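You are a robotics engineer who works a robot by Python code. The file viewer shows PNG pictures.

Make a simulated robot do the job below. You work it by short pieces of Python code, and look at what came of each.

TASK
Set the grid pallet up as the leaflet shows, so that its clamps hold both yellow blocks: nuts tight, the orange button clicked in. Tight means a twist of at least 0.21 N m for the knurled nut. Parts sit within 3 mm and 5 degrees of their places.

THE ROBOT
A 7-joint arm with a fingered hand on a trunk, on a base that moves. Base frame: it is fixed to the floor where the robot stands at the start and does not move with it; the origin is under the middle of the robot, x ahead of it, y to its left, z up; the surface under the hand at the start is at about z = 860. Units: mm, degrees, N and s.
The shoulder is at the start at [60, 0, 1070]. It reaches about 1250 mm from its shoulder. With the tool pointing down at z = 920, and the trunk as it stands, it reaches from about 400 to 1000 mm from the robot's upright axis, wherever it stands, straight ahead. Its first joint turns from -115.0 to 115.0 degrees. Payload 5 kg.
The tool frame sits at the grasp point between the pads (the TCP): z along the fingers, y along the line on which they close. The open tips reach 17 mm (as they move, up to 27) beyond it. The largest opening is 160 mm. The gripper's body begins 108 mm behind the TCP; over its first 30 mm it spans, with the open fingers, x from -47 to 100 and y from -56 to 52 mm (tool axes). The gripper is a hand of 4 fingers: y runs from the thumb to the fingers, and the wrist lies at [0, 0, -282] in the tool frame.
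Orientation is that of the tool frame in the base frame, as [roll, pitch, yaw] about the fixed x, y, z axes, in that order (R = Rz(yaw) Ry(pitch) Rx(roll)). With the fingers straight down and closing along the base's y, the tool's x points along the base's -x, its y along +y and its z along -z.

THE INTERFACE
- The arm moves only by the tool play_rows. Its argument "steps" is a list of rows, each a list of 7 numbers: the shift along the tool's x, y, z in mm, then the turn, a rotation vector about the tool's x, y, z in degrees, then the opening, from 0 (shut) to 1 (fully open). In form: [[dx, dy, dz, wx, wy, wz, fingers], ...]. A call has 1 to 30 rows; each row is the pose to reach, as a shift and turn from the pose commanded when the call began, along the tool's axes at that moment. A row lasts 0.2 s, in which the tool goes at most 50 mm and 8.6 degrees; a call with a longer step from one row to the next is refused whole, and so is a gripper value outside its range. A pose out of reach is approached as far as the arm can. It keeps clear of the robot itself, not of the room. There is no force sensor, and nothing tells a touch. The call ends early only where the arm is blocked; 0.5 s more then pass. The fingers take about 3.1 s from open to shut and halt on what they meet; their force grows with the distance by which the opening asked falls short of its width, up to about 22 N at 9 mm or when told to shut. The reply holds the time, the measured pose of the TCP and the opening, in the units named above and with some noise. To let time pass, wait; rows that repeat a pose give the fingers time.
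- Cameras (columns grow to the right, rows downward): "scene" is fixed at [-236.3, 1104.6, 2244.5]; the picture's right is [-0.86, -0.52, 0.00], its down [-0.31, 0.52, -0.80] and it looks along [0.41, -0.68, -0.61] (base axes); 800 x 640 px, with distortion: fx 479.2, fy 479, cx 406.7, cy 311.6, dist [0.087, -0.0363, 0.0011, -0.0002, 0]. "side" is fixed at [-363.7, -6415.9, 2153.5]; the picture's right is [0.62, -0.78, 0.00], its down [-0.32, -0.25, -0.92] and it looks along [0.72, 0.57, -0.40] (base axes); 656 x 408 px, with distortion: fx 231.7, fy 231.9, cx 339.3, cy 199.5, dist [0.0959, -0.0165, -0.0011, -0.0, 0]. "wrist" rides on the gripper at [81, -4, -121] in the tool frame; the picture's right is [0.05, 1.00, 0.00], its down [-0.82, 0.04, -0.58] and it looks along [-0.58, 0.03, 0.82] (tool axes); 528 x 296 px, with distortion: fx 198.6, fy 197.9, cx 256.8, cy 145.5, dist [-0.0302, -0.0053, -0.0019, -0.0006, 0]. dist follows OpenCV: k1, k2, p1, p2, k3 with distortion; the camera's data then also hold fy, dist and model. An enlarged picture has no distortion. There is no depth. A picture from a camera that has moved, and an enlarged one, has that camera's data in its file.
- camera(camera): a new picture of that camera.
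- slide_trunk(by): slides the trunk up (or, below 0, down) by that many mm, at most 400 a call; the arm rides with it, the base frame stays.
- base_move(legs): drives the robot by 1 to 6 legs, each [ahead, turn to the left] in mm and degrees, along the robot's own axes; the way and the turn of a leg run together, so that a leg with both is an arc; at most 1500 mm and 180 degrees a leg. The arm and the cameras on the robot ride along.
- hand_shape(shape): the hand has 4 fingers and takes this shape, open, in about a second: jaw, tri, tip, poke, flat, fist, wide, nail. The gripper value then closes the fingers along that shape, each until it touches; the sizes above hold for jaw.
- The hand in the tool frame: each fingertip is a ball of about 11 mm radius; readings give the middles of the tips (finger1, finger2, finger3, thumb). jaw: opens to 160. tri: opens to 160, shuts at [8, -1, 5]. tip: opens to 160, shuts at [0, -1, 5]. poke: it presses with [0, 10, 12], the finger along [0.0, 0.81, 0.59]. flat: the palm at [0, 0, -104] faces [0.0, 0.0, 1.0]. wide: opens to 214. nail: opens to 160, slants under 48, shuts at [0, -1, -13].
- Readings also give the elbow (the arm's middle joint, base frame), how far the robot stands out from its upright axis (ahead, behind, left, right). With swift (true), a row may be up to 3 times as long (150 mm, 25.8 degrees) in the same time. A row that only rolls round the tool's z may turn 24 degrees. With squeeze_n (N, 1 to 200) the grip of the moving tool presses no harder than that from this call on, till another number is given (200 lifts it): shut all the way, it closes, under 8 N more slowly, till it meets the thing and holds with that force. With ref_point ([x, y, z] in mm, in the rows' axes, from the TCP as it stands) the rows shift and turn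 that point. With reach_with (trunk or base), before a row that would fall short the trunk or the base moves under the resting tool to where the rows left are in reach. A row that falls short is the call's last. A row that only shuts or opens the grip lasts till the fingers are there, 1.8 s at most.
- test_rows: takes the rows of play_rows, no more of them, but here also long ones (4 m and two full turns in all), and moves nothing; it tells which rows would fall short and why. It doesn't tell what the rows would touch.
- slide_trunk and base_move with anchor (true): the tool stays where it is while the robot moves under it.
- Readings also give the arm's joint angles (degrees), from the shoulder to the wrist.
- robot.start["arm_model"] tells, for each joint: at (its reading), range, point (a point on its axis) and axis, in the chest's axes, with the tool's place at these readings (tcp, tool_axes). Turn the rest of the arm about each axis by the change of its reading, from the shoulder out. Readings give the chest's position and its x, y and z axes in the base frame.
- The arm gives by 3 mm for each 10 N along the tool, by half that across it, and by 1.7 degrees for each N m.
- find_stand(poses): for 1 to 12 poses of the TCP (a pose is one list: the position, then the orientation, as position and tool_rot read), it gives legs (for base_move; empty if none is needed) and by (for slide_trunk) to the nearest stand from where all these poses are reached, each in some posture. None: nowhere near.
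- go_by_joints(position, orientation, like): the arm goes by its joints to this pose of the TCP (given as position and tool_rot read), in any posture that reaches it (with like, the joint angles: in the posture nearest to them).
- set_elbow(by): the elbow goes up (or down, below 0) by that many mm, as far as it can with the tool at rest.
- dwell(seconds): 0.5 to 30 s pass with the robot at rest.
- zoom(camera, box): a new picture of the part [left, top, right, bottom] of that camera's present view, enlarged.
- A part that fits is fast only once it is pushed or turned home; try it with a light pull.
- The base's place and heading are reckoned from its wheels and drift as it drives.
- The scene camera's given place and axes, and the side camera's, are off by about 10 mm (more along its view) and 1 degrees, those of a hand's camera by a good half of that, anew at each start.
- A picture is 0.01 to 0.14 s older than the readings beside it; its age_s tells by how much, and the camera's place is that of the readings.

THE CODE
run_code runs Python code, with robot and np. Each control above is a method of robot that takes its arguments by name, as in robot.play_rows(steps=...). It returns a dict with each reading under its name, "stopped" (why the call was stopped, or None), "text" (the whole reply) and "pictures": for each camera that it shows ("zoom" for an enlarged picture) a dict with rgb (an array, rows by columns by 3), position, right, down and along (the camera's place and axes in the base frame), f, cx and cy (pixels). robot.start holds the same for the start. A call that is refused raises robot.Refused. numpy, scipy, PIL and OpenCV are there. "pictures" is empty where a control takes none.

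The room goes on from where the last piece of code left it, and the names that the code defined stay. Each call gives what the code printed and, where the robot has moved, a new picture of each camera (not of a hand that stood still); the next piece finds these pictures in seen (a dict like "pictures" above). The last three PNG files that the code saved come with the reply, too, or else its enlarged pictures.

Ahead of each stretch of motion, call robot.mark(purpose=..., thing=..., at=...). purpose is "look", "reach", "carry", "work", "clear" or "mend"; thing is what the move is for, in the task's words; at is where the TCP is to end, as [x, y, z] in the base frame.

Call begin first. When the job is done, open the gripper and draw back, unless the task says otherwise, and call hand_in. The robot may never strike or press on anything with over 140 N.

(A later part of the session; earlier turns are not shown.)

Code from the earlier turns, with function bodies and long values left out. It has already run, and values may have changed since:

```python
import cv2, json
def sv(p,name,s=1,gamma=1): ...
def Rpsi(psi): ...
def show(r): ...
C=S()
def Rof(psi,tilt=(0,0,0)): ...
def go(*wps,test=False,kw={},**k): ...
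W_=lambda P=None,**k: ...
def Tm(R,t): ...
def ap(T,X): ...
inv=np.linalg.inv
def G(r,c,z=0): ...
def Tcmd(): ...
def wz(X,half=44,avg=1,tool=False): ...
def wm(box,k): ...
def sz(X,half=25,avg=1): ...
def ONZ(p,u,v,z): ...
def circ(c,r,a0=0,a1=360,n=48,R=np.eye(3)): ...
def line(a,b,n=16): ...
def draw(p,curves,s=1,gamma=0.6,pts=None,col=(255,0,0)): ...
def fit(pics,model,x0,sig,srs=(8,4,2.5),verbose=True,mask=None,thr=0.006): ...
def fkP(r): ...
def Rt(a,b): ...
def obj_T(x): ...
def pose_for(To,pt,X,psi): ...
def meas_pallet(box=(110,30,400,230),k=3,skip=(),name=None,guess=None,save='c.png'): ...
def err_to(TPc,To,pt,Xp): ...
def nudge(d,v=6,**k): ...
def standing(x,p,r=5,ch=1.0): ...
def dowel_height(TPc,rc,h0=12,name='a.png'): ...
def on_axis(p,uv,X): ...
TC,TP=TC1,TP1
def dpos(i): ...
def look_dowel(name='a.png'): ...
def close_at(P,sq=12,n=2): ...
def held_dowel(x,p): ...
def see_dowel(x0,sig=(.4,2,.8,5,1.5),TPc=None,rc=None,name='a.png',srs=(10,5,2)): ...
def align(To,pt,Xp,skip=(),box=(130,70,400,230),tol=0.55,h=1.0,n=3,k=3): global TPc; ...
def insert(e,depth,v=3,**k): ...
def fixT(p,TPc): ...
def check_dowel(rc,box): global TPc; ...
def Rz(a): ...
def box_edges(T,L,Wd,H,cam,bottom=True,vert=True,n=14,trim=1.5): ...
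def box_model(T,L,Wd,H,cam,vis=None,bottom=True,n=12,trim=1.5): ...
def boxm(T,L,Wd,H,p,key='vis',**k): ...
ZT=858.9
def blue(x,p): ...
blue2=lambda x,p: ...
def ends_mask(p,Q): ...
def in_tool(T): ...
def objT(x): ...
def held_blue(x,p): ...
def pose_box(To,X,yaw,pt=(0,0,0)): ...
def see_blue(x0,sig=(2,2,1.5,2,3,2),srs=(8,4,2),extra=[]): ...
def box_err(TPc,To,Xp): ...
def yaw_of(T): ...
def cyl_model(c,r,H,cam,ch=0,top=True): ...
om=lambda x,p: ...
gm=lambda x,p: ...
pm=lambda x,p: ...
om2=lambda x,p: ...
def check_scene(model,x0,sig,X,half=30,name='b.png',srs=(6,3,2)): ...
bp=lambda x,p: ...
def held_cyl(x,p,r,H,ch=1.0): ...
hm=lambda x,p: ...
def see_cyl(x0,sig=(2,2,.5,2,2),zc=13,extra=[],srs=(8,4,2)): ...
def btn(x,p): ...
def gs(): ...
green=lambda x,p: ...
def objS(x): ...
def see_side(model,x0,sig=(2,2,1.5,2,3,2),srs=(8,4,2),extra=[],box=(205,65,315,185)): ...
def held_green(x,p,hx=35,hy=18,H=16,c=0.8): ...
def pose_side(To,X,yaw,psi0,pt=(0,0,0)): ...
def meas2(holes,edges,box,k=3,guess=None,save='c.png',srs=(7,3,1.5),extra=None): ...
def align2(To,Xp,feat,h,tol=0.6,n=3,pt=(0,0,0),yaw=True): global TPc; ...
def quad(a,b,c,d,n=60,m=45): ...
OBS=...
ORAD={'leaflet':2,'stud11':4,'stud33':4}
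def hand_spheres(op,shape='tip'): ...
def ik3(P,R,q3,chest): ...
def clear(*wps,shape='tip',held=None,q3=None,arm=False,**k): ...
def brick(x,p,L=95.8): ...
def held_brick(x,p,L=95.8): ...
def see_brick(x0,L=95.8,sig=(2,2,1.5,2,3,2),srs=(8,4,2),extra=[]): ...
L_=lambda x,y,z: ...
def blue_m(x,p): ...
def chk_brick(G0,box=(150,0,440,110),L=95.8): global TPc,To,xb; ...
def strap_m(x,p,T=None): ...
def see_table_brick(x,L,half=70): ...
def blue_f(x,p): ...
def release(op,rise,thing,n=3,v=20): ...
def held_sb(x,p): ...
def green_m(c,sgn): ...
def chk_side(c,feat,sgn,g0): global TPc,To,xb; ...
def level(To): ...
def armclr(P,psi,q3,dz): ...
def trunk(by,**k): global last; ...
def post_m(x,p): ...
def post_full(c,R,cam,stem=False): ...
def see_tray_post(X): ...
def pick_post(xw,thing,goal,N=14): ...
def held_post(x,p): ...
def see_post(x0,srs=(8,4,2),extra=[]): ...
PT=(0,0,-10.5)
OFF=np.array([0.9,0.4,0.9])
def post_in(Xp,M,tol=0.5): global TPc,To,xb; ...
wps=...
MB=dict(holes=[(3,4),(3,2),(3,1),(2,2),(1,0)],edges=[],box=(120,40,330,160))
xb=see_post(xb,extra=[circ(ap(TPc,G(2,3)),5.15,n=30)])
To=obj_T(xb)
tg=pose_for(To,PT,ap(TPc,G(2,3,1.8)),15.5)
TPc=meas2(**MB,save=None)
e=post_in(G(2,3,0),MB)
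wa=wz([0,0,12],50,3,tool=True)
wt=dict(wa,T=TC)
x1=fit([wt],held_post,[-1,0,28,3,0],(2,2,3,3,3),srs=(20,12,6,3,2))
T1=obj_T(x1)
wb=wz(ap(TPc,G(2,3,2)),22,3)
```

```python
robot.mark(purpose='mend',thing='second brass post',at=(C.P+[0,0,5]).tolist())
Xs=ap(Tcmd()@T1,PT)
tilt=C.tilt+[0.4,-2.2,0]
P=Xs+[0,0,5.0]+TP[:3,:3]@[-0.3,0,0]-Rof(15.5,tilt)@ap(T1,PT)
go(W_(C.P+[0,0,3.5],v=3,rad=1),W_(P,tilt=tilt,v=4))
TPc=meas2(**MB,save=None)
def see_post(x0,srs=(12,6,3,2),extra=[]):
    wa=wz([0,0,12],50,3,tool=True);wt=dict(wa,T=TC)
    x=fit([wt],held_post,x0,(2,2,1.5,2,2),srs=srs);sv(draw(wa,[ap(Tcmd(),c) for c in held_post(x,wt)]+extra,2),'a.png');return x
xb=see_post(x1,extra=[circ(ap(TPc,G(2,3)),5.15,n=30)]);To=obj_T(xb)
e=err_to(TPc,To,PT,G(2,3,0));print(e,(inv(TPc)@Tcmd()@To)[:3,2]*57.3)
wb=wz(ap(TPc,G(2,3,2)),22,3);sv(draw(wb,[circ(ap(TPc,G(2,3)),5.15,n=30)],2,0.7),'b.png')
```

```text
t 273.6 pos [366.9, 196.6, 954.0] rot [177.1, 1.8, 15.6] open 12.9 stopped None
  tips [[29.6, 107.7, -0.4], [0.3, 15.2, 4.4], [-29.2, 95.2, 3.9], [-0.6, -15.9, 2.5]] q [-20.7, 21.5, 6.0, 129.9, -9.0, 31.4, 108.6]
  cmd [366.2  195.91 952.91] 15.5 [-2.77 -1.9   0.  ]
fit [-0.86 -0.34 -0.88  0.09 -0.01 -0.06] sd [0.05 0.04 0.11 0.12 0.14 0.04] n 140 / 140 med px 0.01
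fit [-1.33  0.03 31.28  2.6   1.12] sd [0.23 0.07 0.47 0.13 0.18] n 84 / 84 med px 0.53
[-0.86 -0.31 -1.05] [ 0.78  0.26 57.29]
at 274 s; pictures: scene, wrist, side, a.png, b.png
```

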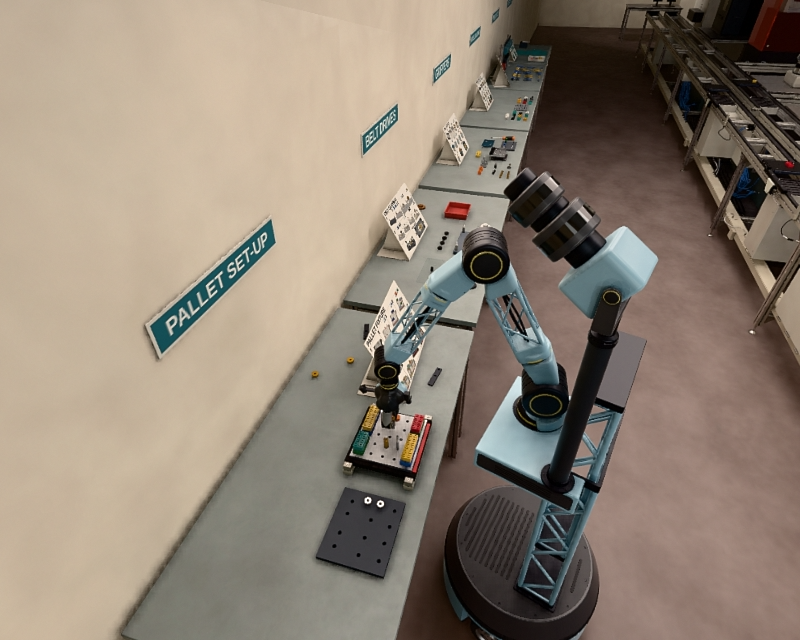

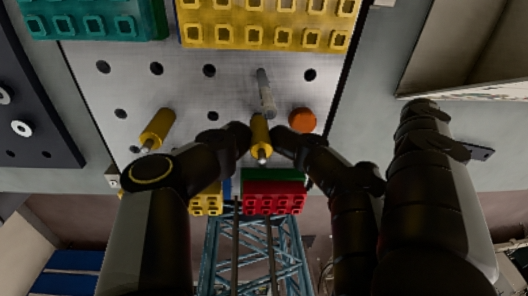

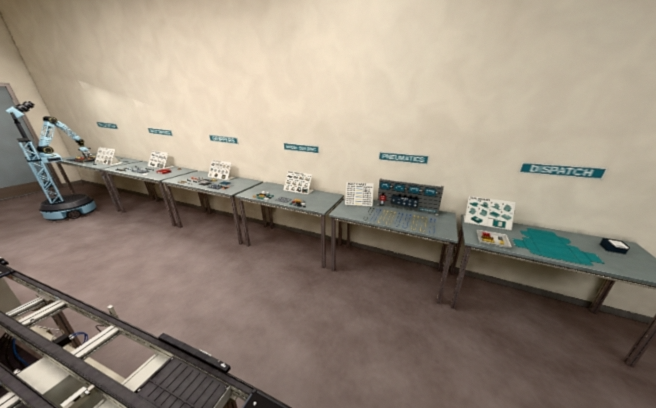

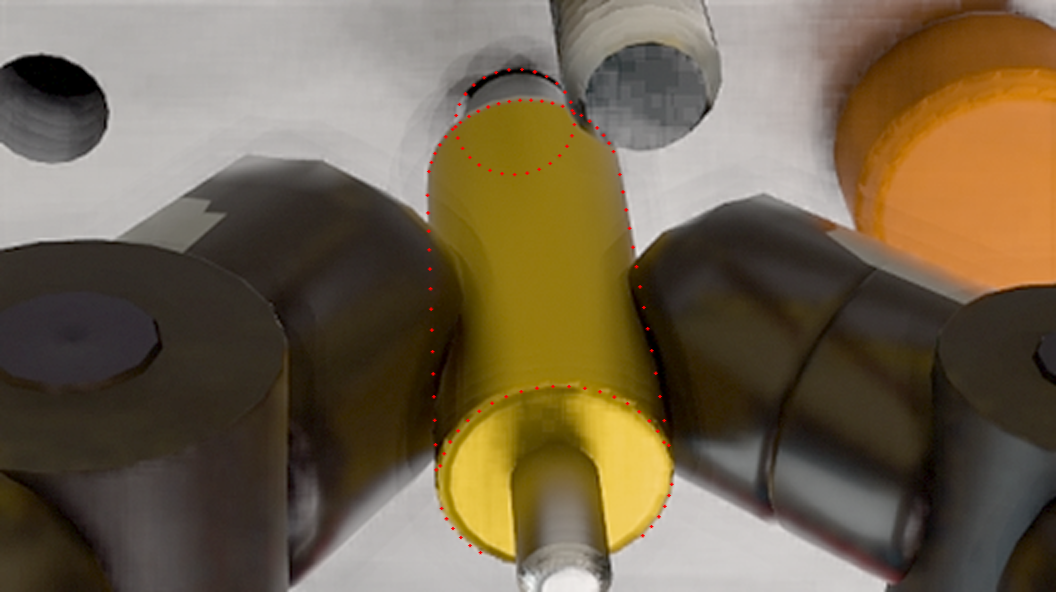

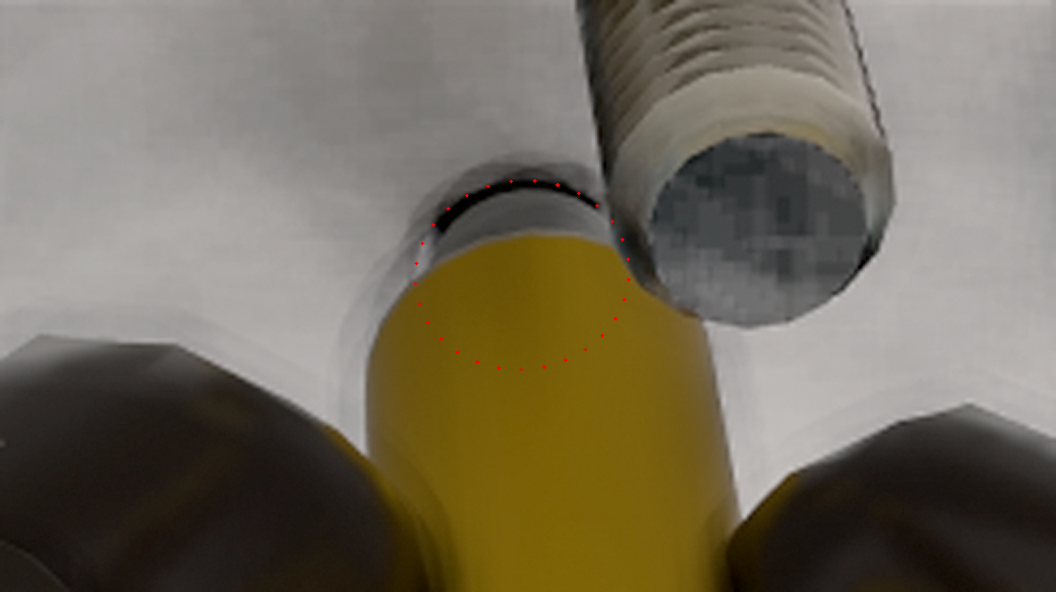

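```python
def post_state(name='b.png'):
    global TPc,xb,To
    TPc=meas2(**MB,save=None)
    xb=see_post(xb,extra=[circ(ap(TPc,G(2,3)),5.15,n=30)]);To=obj_T(xb)
    e=err_to(TPc,To,(0,0,0),G(2,3,0));print('shoulder',e,(inv(TPc)@Tcmd()@To)[:3,2]*57.3)
    wb=wz(ap(TPc,G(2,3,2)),22,3);sv(draw(wb,[circ(ap(TPc,G(2,3)),5.15,n=30)],2,0.7),name);return e
robot.mark(purpose='carry',thing='second brass post',at=(C.P+[0,0,-11]).tolist())
go(W_(C.P+TP[:3,:3]@[0,0.3,-0.3],v=1,rad=0.2),W_(C.P+TP[:3,:3]@[0,0.3,-4],v=1.5))
e=post_state()
```

```text
t 274.7 pos [367.8, 197.1, 951.5] rot [177.1, 1.8, 15.5] open 12.9 stopped None
  tips [[29.6, 107.7, -0.4], [0.3, 15.2, 4.4], [-29.2, 95.2, 3.9], [-0.6, -15.9, 2.5]] q [-20.7, 21.9, 5.9, 129.9, -9.1, 31.0, 108.7]
  cmd [366.12 196.2  948.91] 15.5 [-2.77 -1.9   0.  ]
fit [-1.58  0.38 -1.45  0.08 -0.03 -0.05] sd [0.05 0.04 0.11 0.12 0.14 0.04] n 140 / 140 med px 0.02
fit [-3.45  0.09 34.85  3.7   0.79] sd [0.23 0.07 0.47 0.14 0.21] n 84 / 84 med px 0.62
shoulder [-2.25 -0.93  2.53] [ 1.13 -0.85 57.28]
at 275 s; pictures: scene, wrist, side, a.png, b.png
```

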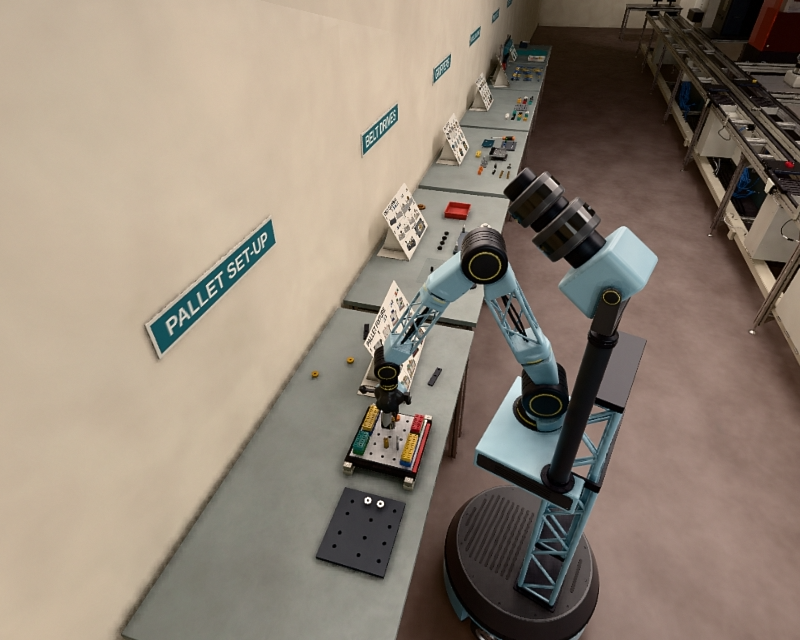

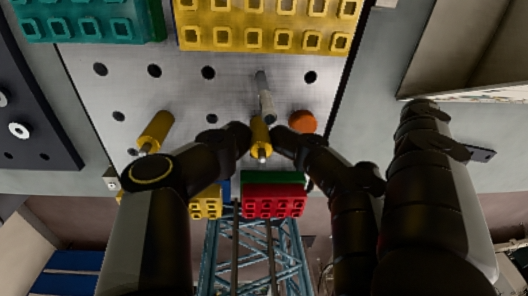

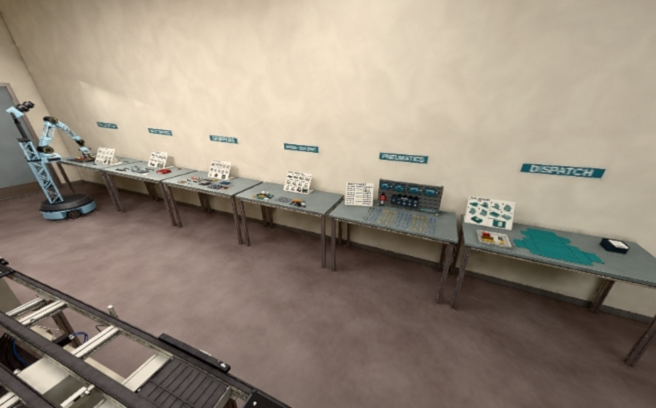

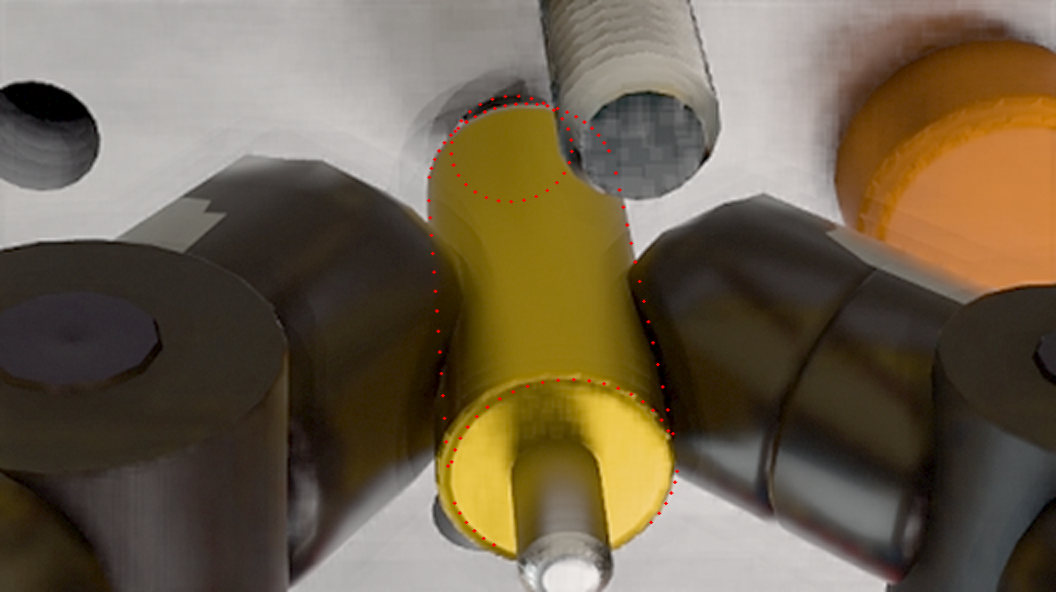

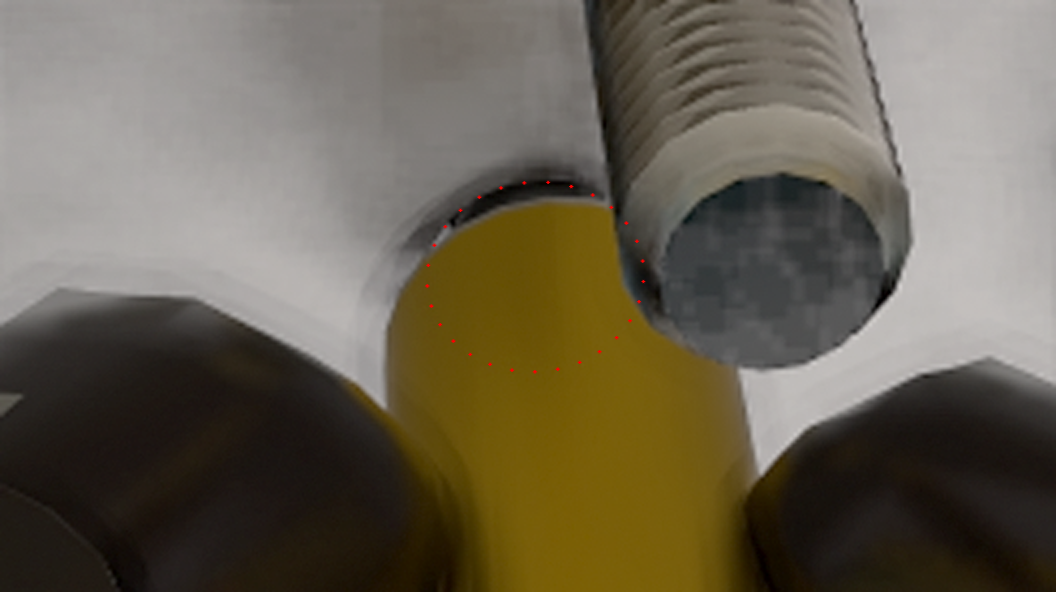

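```python
go(W_(C.P+TP[:3,:3]@[-0.3,0.2,-8.0],v=2.5))
xb=np.array([-1.2,0,31,2.6,1.0])
e=post_state()
sv(sz(ap(TP,G(2,2,15)),22,3),'c.png',1.2,0.8)
```

```text
t 275.9 pos [366.5, 196.5, 943.2] rot [177.1, 1.8, 15.6] open 12.9 stopped None
  tips [[29.6, 107.7, -0.4], [0.3, 15.2, 4.4], [-29.2, 95.2, 3.9], [-0.6, -15.9, 2.5]] q [-21.0, 22.7, 5.6, 130.1, -9.3, 30.0, 109.0]
  cmd [365.77 196.31 940.91] 15.5 [-2.77 -1.9   0.  ]
fit [-0.92  0.4  -1.3   0.09 -0.05 -0.07] sd [0.05 0.04 0.1  0.11 0.14 0.04] n 130 / 140 med px 0.03
fit [-3.5  -0.19 35.18  4.08  1.45] sd [0.23 0.08 0.46 0.15 0.21] n 82 / 84 med px 0.51
shoulder [-3.27 -0.5  -5.95] [ 0.5  -1.22 57.28]
at 276 s; pictures: scene, wrist, side, a.png, b.png, c.png
```

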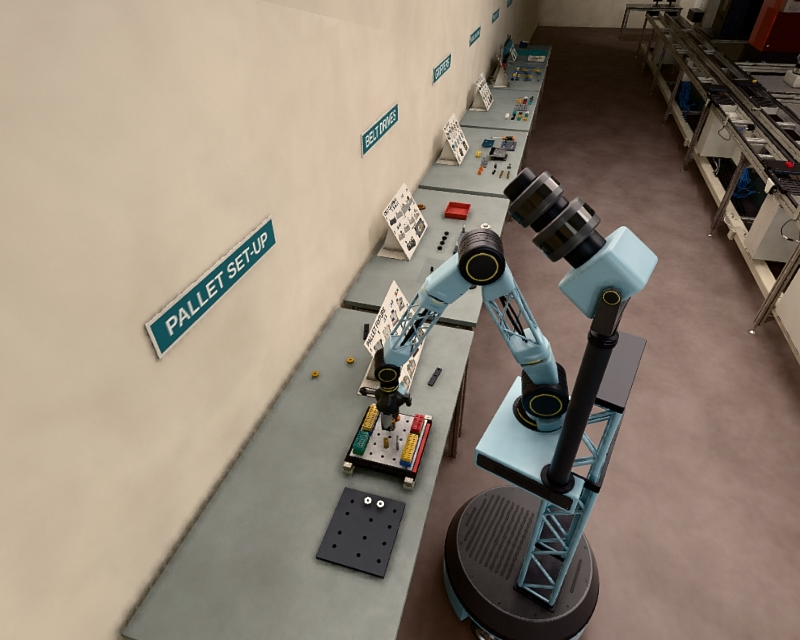

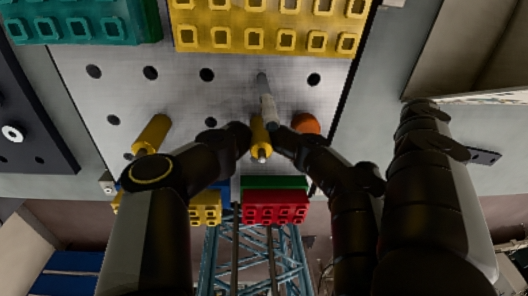

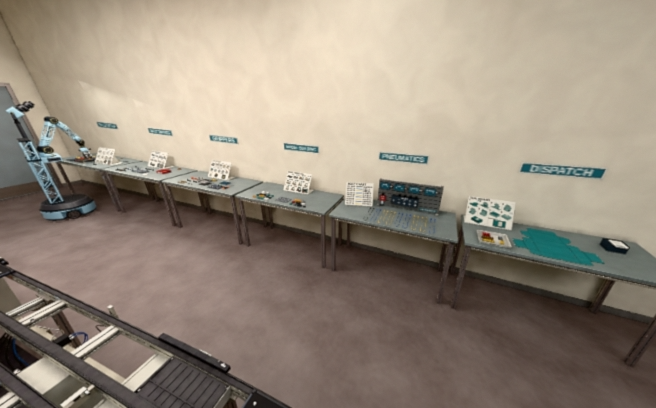

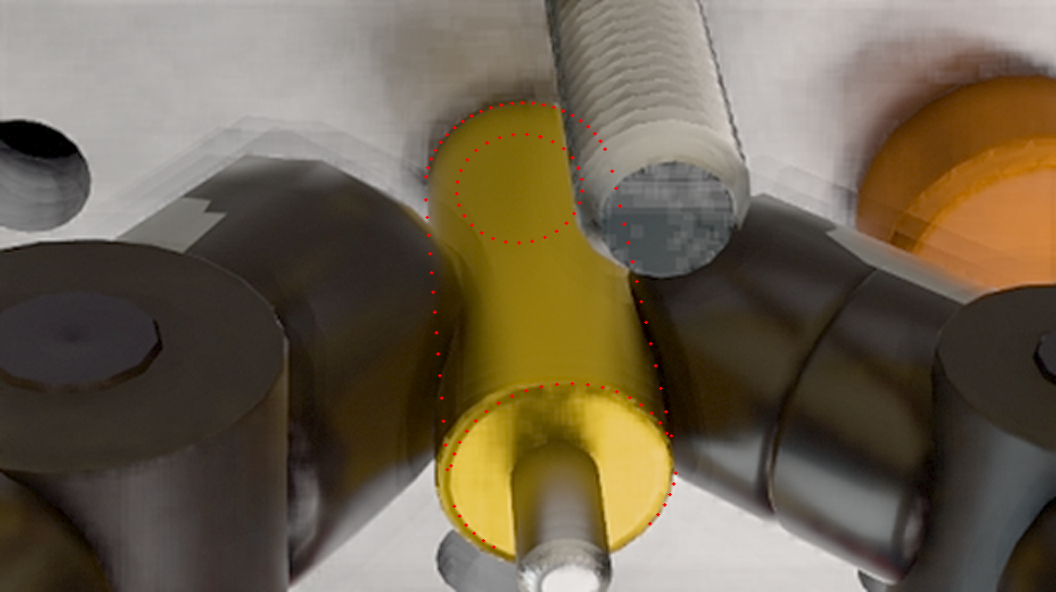

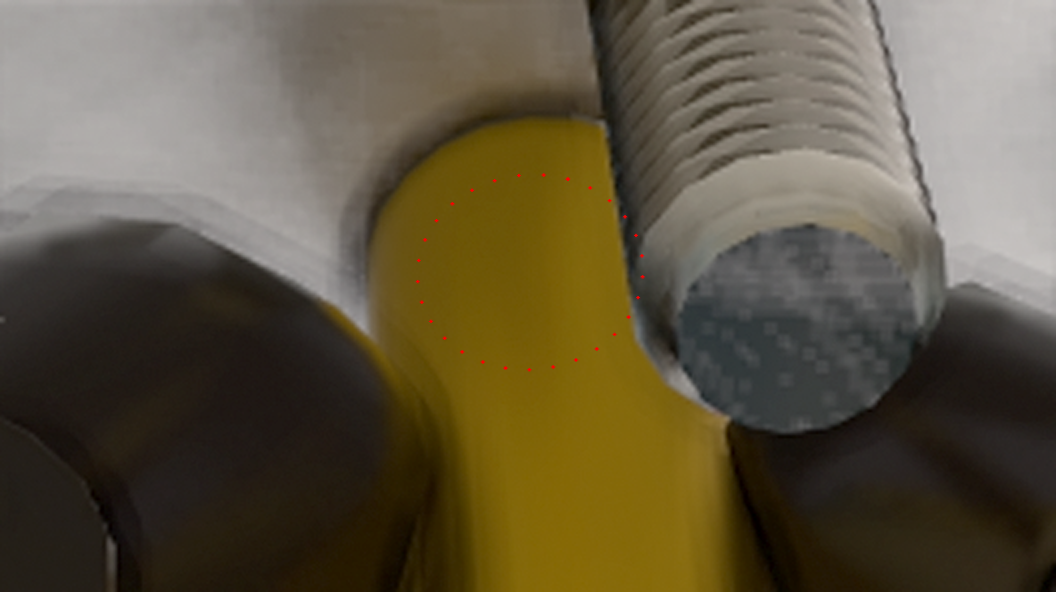

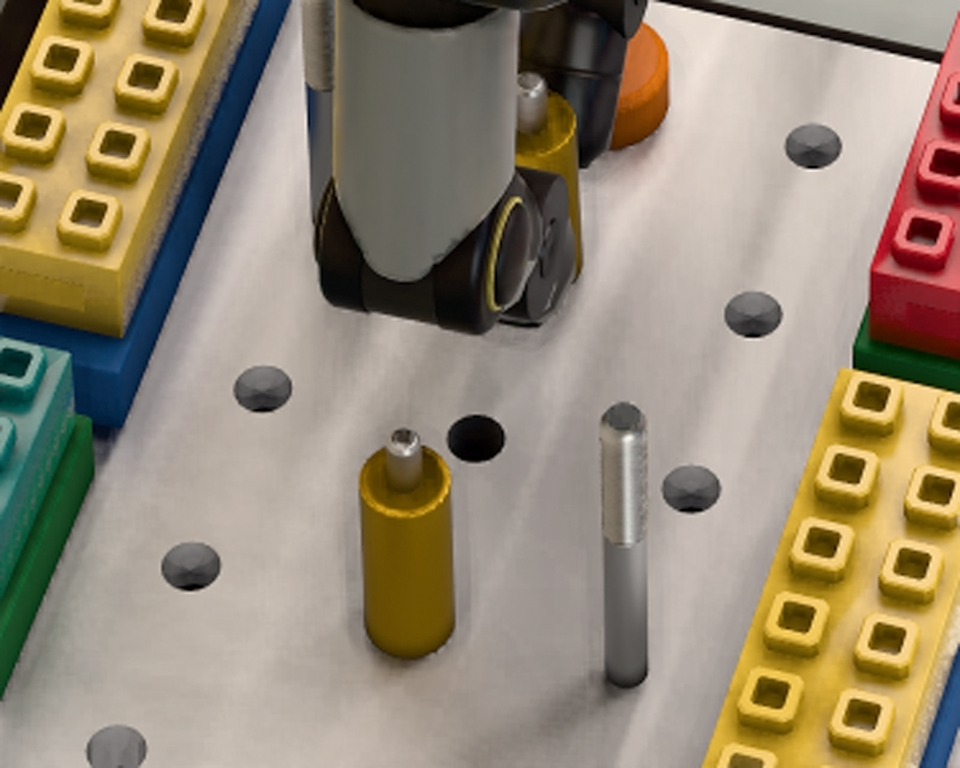

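```python
release(0.155,80,'second brass post',v=24)
r=robot.hand_shape(shape='nail');last=r;show(r);C.op=1.0
OBS['postB']=type(OBS['leaflet'])(ap(TP,line(G(2,3,0),G(2,3,44),23)));ORAD['postB']=8
s=sz(np.array([779,-226,863.]),18,3)
yw=np.degrees(np.arctan2(*(ONZ(s,400,420,ZT+8)-ONZ(s,400,220,ZT+8))[1::-1]))
sv(s,'a.png',1.3,0.7)
sv(sz(ap(TP,G(2,2,10)),45,2),'b.png',1.3,0.8)
```

```text
t 278.8 pos [365.3, 196.3, 1023.3] rot [177.1, 1.8, 15.6] open 25.2 stopped None
  tips [[29.7, 125.5, -15.1], [-0.1, 22.0, 6.1], [-30.4, 125.1, -14.6], [-0.3, -25.2, 4.3]] q [-20.1, 14.4, 6.6, 128.1, -6.4, 40.2, 106.0]
  cmd [ 365.77  196.31 1020.91] 15.5 [-2.77 -1.9   0.  ]
t 279.7 pos [365.4, 196.1, 1023.1] rot [177.1, 1.8, 15.6] open 159.5 stopped None
  tips [[29.7, 125.5, -15.1], [-0.3, 89.5, 6.5], [-30.4, 125.1, -14.6], [0.0, -89.5, 5.3]] q [-20.1, 14.5, 6.6, 128.1, -6.4, 40.2, 106.0]
at 280 s; pictures: scene, wrist, side, a.png, b.png
```

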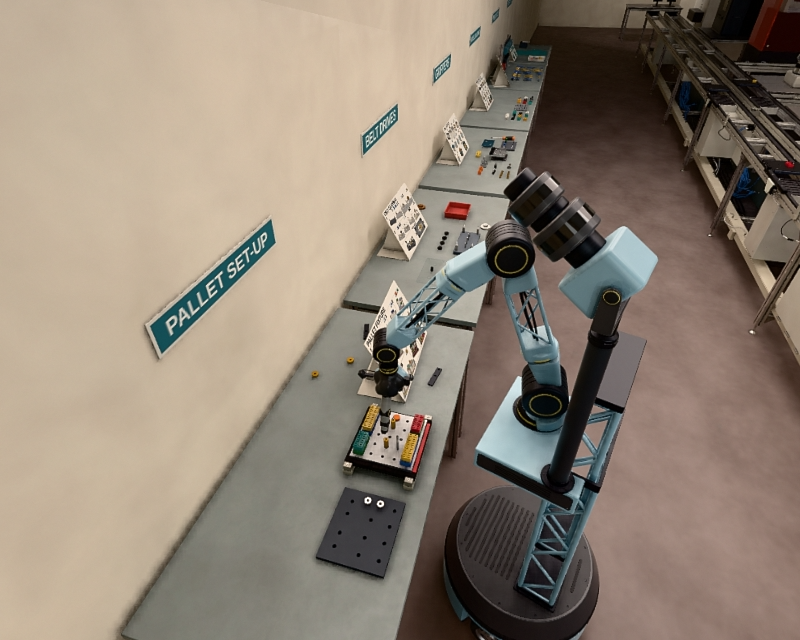

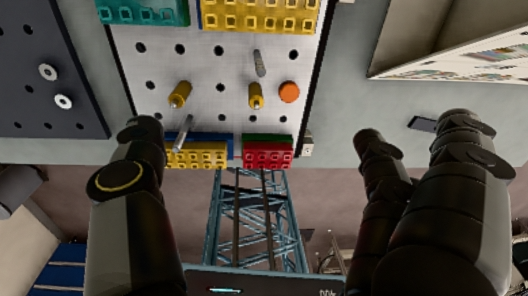

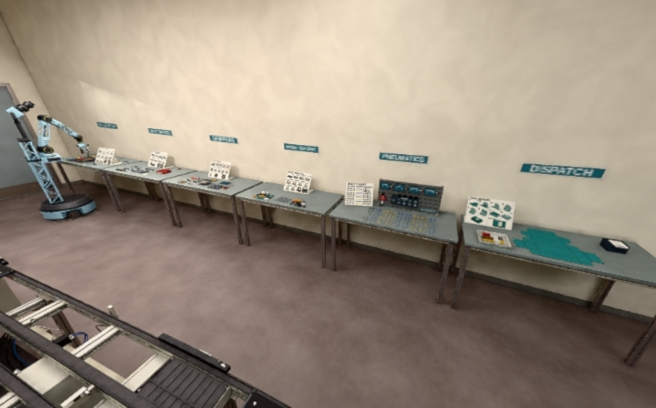

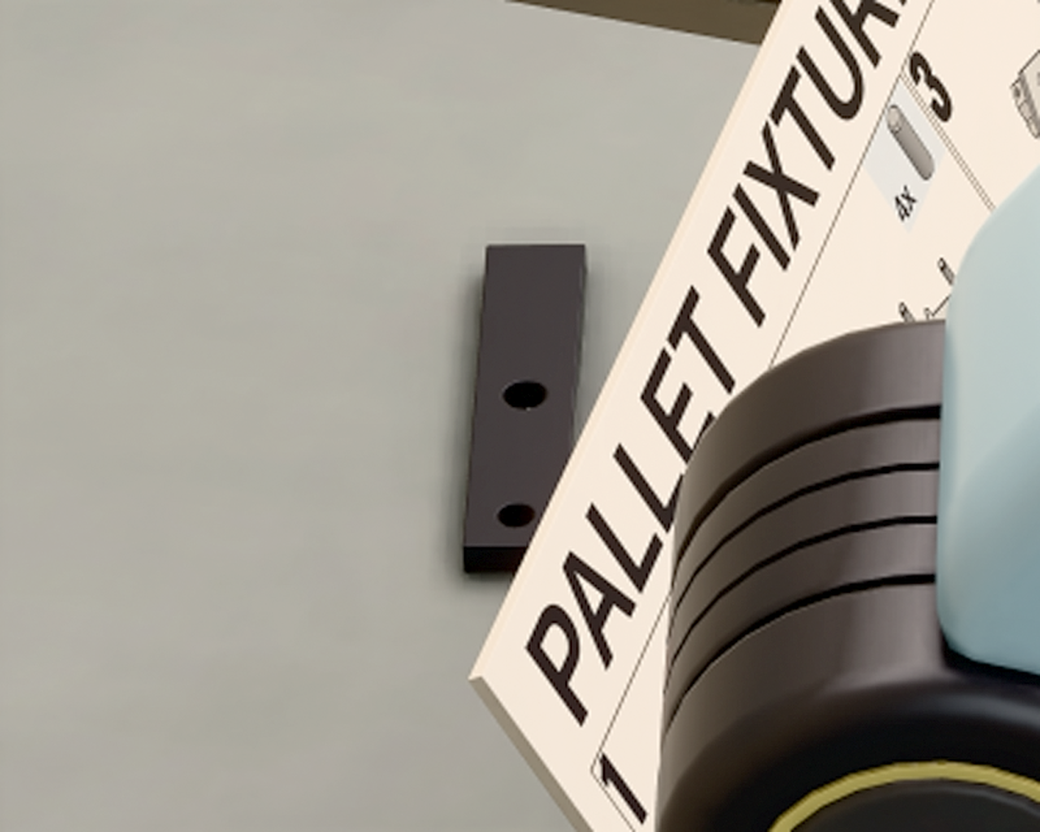

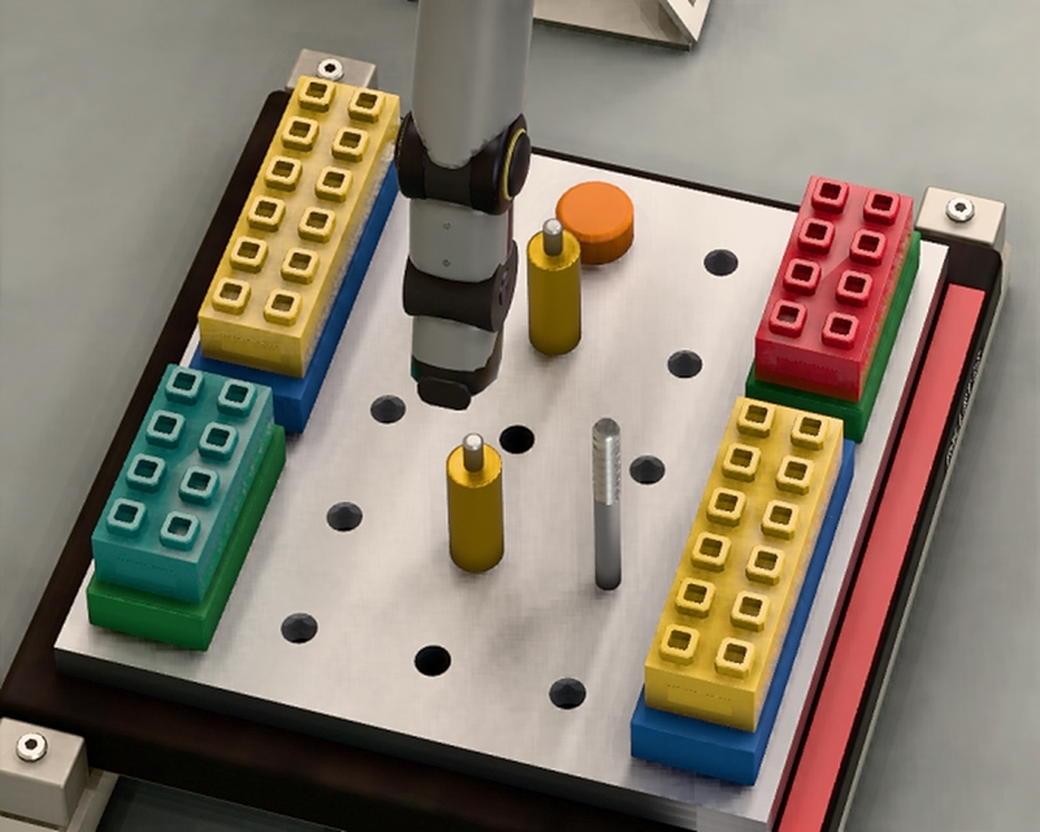

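```python
c0=ONZ(s,525/1.3,395/1.3,ZT+7.6);c1=ONZ(s,516/1.3,515/1.3,ZT+7.6);d=c1-c0;print(c0,c1,np.linalg.norm(d))
SD=[102,22,7.7,-1,40,4.7,3.85]
msk=lambda p,Q:(Q[:,0]*1.3-470)<(680-Q[:,1]*1.3)*0.46-8
xs1=fit([s],lambda x,p:strap_m(np.r_[x,SD],p),[c0[0],c0[1],ZT,np.degrees(np.arctan2(d[1],d[0]))],[3,3,0.01,3],srs=(8,4,2.5),mask=msk)
print(ap(inv(TP),xs1[:3]))
sv(draw(s,strap_m(np.r_[xs1,SD],s),1.3),'a.png')
TPc=meas2(holes=[(3,4),(3,2),(3,1),(3,0),(2,2),(2,0),(1,0),(1,2),(1,3),(1,4)],edges=[],box=(120,30,330,150),k=4,guess=TP@Tm(np.eye(3),[-0.5,0,-1.5]))
```

```text
[ 779.85 -228.02  866.5 ] [ 758.52 -194.33  866.5 ] 39.875328157997245
fit [ 779.94 -227.95  858.9   122.51] sd [0.06 0.07 0.01 0.07] n 129 / 166 med px 0.28
[ 286.01 -558.18  -54.31]
fit [-0.41  0.19  0.1   0.19  0.05 -0.06] sd [0.04 0.03 0.09 0.08 0.09 0.03] n 280 / 280 med px 0.01
at 280 s; pictures: a.png, c.png
```

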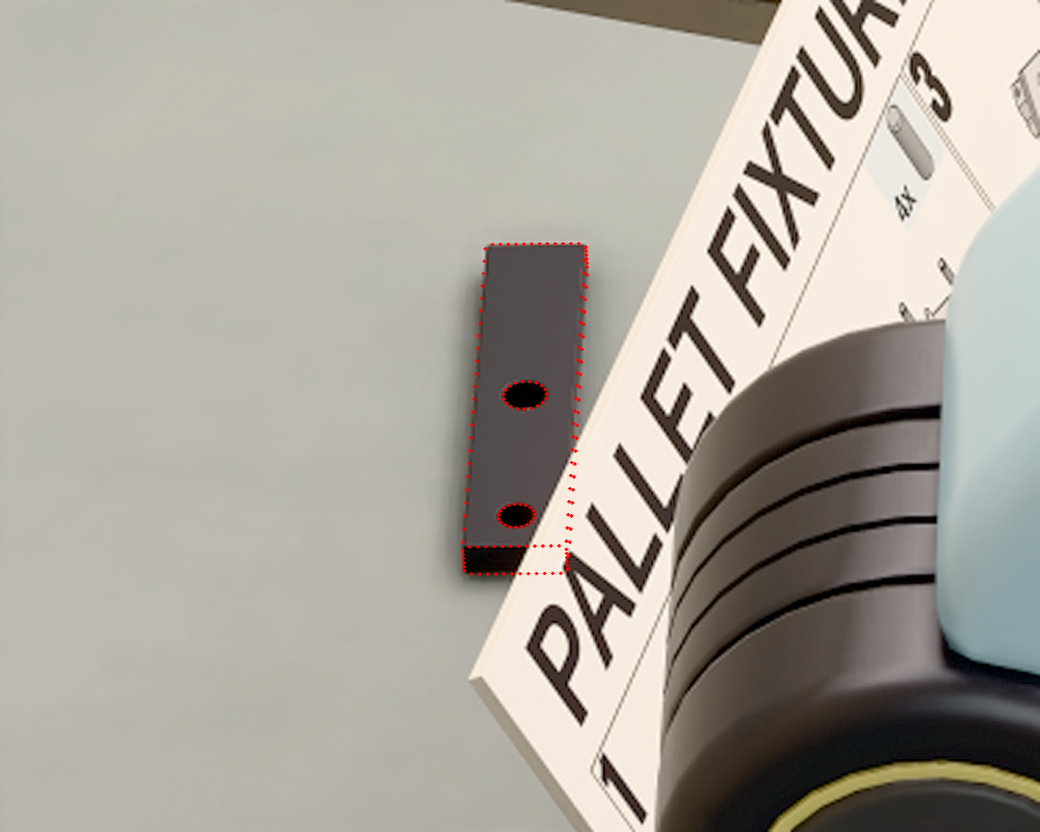

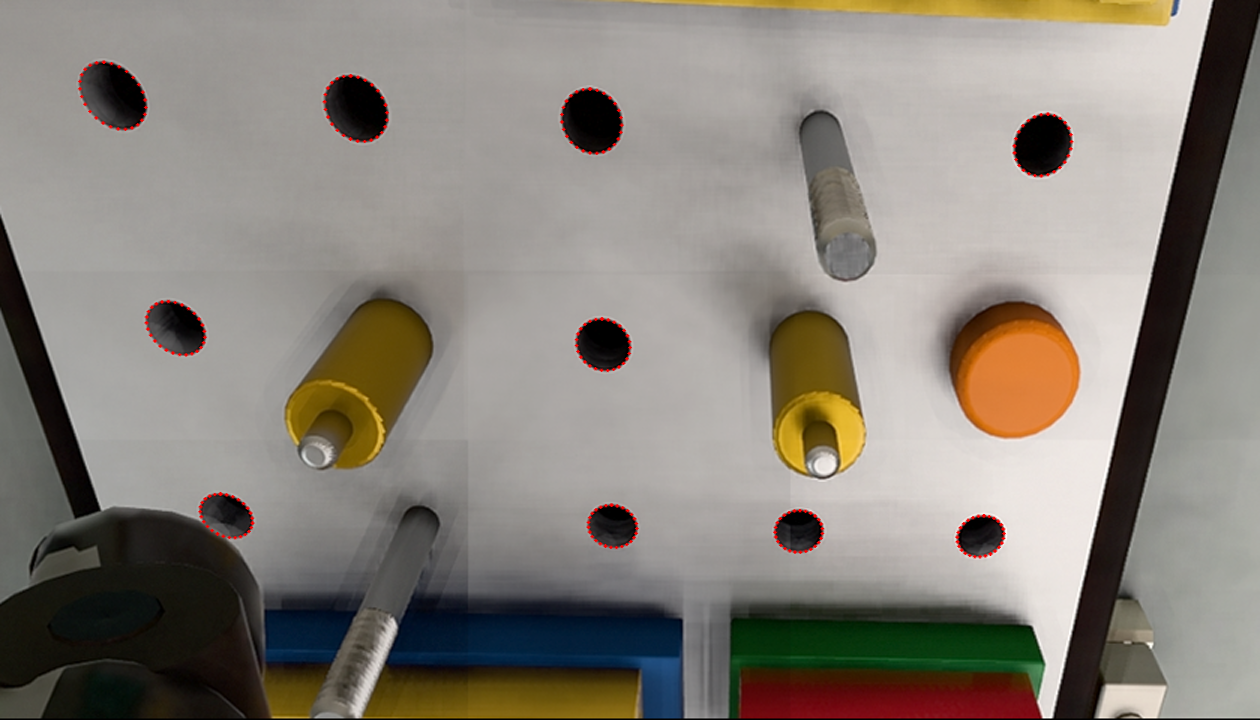

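```python
def rod_m(c,r,z0,z1,cam,ch):
    c=np.array([c[0],c[1],0.]);d=cam-c;a=np.degrees(np.arctan2(d[1],d[0]));b=np.degrees(np.arccos(r/np.hypot(d[0],d[1])));cs=[]
    for sg in (1,-1):
        u=c+r*np.array([np.cos(np.radians(a+sg*b)),np.sin(np.radians(a+sg*b)),0]);cs.append(line(u+[0,0,z0],u+[0,0,z1-ch-0.3],10))
    cs.append(circ(c+[0,0,z1],r-ch,a+150,a+210,10));return cs
ims=[]
for nm,c,r_,z0,z1,ch in [('pinA',G(2,1),3,42,50,0.8),('pinB',G(2,3),3,42,50,0.8),('st11',G(1,1),4,42,69,1.0),('st33',G(3,3),4,42,69,1.0)]:
    pw=fixT(wz(ap(TPc,c+[0,0,z1-8]),30,3),TPc);ps=sz(ap(TP,c+[0,0,z1-8]),12,3)
    pics=[pw,ps] if nm!='st33' else [pw]
    md=lambda x,p:[ap(TP,q) for q in rod_m(x[:2],x[3],z0,x[2],ap(inv(TP),p['T'][:3,3]),ch)]
    x=fit(pics,md,[c[0],c[1],z1,r_],[0.5,0.5,2,0.3],srs=(6,3,2));print(nm,x)
    ims.append(np.hstack([draw(pw,md(x,pw),1,0.7),cv2.resize(draw(ps,md(x,ps),1,0.7),(370,296))]))
sv(np.vstack(ims),'a.png')
```

```text
fit [-0.86 40.61 49.42  3.06] sd [0.05 0.04 0.09 0.03] n 60 / 60 med px 0.28
pinA [-0.86 40.61 49.42  3.06]
fit [  0.27 -40.19  50.41   2.98] sd [0.06 0.03 0.14 0.03] n 60 / 60 med px 0.25
pinB [  0.27 -40.19  50.41   2.98]
fit [-40.26  40.14  69.38   3.95] sd [0.04 0.03 0.07 0.03] n 60 / 60 med px 0.24
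st11 [-40.26  40.14  69.38   3.95]
fit [ 39.79 -40.14  70.11   3.92] sd [0.37 0.12 1.25 0.04] n 30 / 30 med px 0.12
st33 [ 39.79 -40.14  70.11   3.92]
at 280 s; pictures: a.png
```

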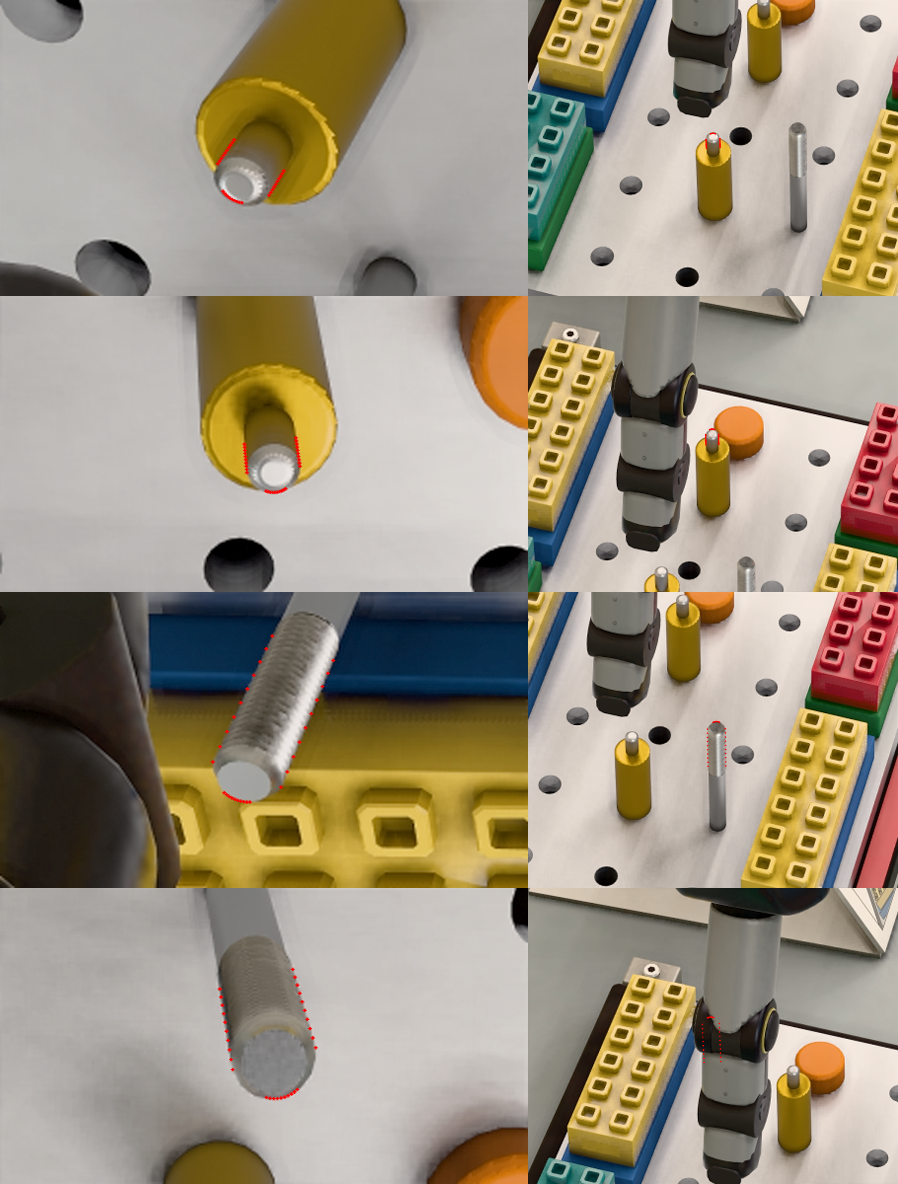

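```python
psi5=xs1[3]-180
P5=np.r_[xs1[:2]-[1.0,0.6],ZT+30]+Rpsi(psi5)@np.array([0,1.4,0])
wps=[W_(L_(270,0,150),psi=10,tilt=[0,0,0],op=0.2,rad=90),W_(L_(325,-260,120),psi=-20,rad=90),W_(P5+TP[:3,:3]@[12,15,45],psi=psi5+4,rad=30),W_(P5,psi=psi5,v=28)]
for q3 in (0,-30,-60,30): clear(*wps,shape='nail',arm=True,q3=q3,w=8.4)
for q3 in (30,0,-30,-60): print(q3,armclr(np.r_[P5[:2],860],psi5,q3,98))
go(*wps,w=8.4,test=True)
```

```text
24 rows {'leaflet': (-3, 23, [-30.0, 125.0, -15.0]), 'stud11': (36, 0, [0.0, -88.0, 4.0]), 'stud33': (64, 2, [0.0, 76.0, 6.0]), 'postA': (35, 0, [0.0, -88.0, 4.0]), 'postB': (81, 1, [0.0, 81.0, 6.0]), 'wall': (71, 13), 'arm': (44, 23, [15.0, 60.0, 0.0, 62.0, -0.0, 58.0, 132.0])} fingers at end 32
24 rows {'leaflet': (-3, 23, [-30.0, 125.0, -15.0]), 'stud11': (36, 0, [0.0, -88.0, 4.0]), 'stud33': (64, 2, [0.0, 76.0, 6.0]), 'postA': (35, 0, [0.0, -88.0, 4.0]), 'postB': (81, 1, [0.0, 81.0, 6.0]), 'wall': (71, 13), 'arm': (45, 23, [1.0, 64.0, -30.0, 62.0, 31.0, 62.0, 116.0])} fingers at end 32
24 rows {'leaflet': (-3, 23, [-30.0, 125.0, -15.0]), 'stud11': (36, 0, [0.0, -88.0, 4.0]), 'stud33': (64, 2, [0.0, 76.0, 6.0]), 'postA': (35, 0, [0.0, -88.0, 4.0]), 'postB': (81, 1, [0.0, 81.0, 6.0]), 'wall': (71, 13), 'arm': (34, 23, [-10.0, 74.0, -60.0, 62.0, 61.0, 73.0, 105.0])} fingers at end 32
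24 rows {'leaflet': (-3, 23, [-30.0, 125.0, -15.0]), 'stud11': (36, 0, [0.0, -88.0, 4.0]), 'stud33': (64, 2, [0.0, 76.0, 6.0]), 'postA': (35, 0, [0.0, -88.0, 4.0]), 'postB': (81, 1, [0.0, 81.0, 6.0]), 'wall': (71, 13), 'arm': (35, 23, [30.0, 64.0, 30.0, 62.0, -31.0, 62.0, 148.0])} fingers at end 32
30 (array([ 30.,  66.,  30.,  62., -32.,  60., 148.]), 11)
0 (array([ 15.,  62.,   0.,  62.,  -0.,  56., 132.]), 21)
-30 (array([  1.,  66., -30.,  62.,  32.,  60., 116.]), 24)
-60 (array([-10.,  76., -60.,  62.,  62.,  72., 104.]), 12)
24 every row is in reach
fingertips at the last pose, as now bent (base frame): [[690.0, -321.0, 906.0], [704.0, -277.0, 884.0], [658.0, -271.0, 906.0], [854.0, -181.0, 885.0]]
at 280 s; pictures: scene, wrist, side
```

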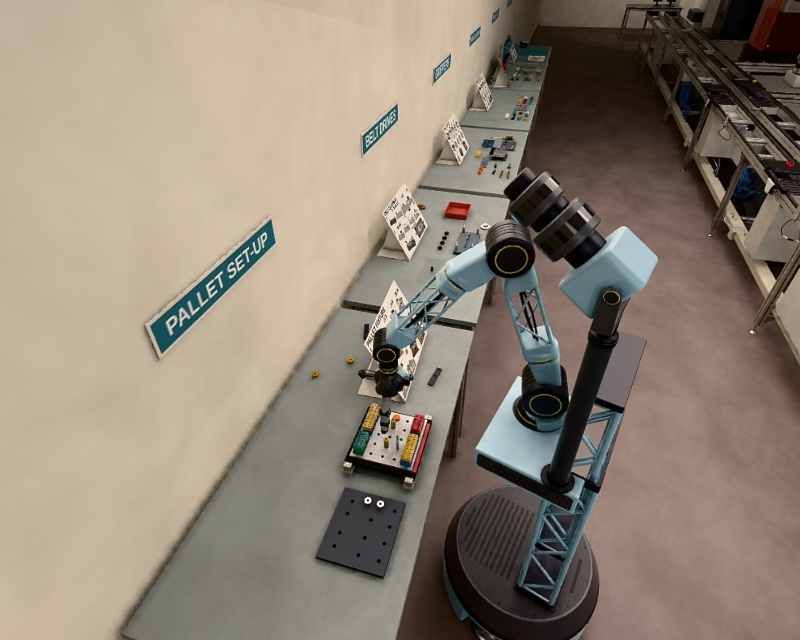

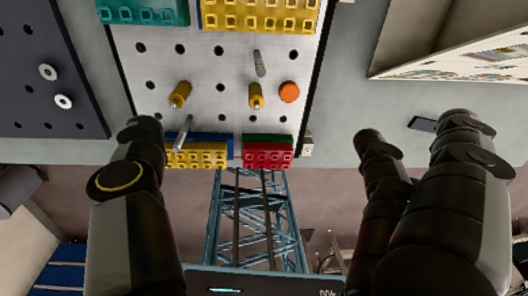

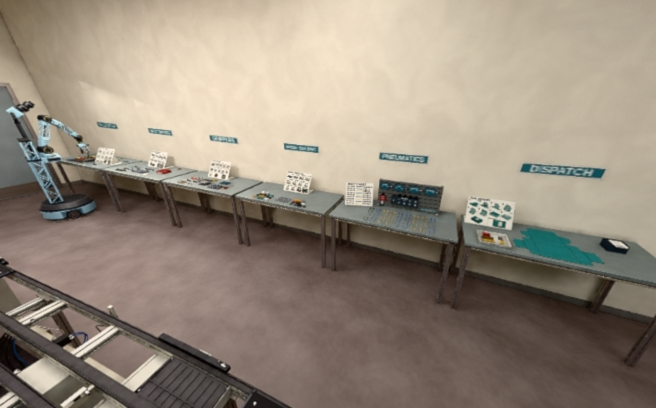

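```python
D=ap(inv(TP),OBS['leaflet'].data);sel=D[np.abs(D[:,1]+400)<6];print(np.unique(sel[:,[0,2]].round(-1),axis=0).tolist(),ORAD)
sv(wm([350,0,528,110],5),'a.png',1.3,0.7)
sv(sz(L_(130,-230,0),50,3),'b.png',1.3,0.7)
p=robot.zoom(camera='side',box=[70,130,180,198])['pictures']['zoom'];sv(p,'c.png',1.6,0.8)
```

```text
[[10.0, -50.0], [20.0, -50.0], [20.0, -40.0], [20.0, -30.0], [30.0, -50.0], [30.0, -20.0], [30.0, -10.0], [40.0, -50.0], [40.0, -10.0], [40.0, 0.0], [50.0, -50.0], [50.0, 10.0], [50.0, 20.0], [60.0, -50.0], [60.0, 30.0], [60.0, 40.0], [70.0, -50.0], [70.0, 40.0], [70.0, 50.0], [70.0, 60.0], [80.0, -50.0], [80.0, 60.0], [80.0, 70.0], [90.0, -50.0], [90.0, 80.0], [90.0, 90.0], [100.0, -50.0], [100.0, 100.0], [100.0, 110.0], [110.0, -50.0], [110.0, 120.0], [110.0, 130.0], [120.0, -50.0], [120.0, 130.0], [120.0, 140.0], [120.0, 150.0], [130.0, -50.0], [130.0, 150.0], [130.0, 160.0], [140.0, -50.0], [140.0, 170.0], [140.0, 180.0], [150.0, -50.0], [150.0, 180.0], [150.0, 190.0], [160.0, -50.0], [160.0, 200.0], [160.0, 210.0], [170.0, -50.0], [180.0, -50.0], [190.0, -50.0], [200.0, -50.0]] {'leaflet': 2, 'stud11': 4, 'stud33': 4, 'postA': 8, 'postB': 8}
at 280 s; pictures: a.png, b.png, c.png
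```

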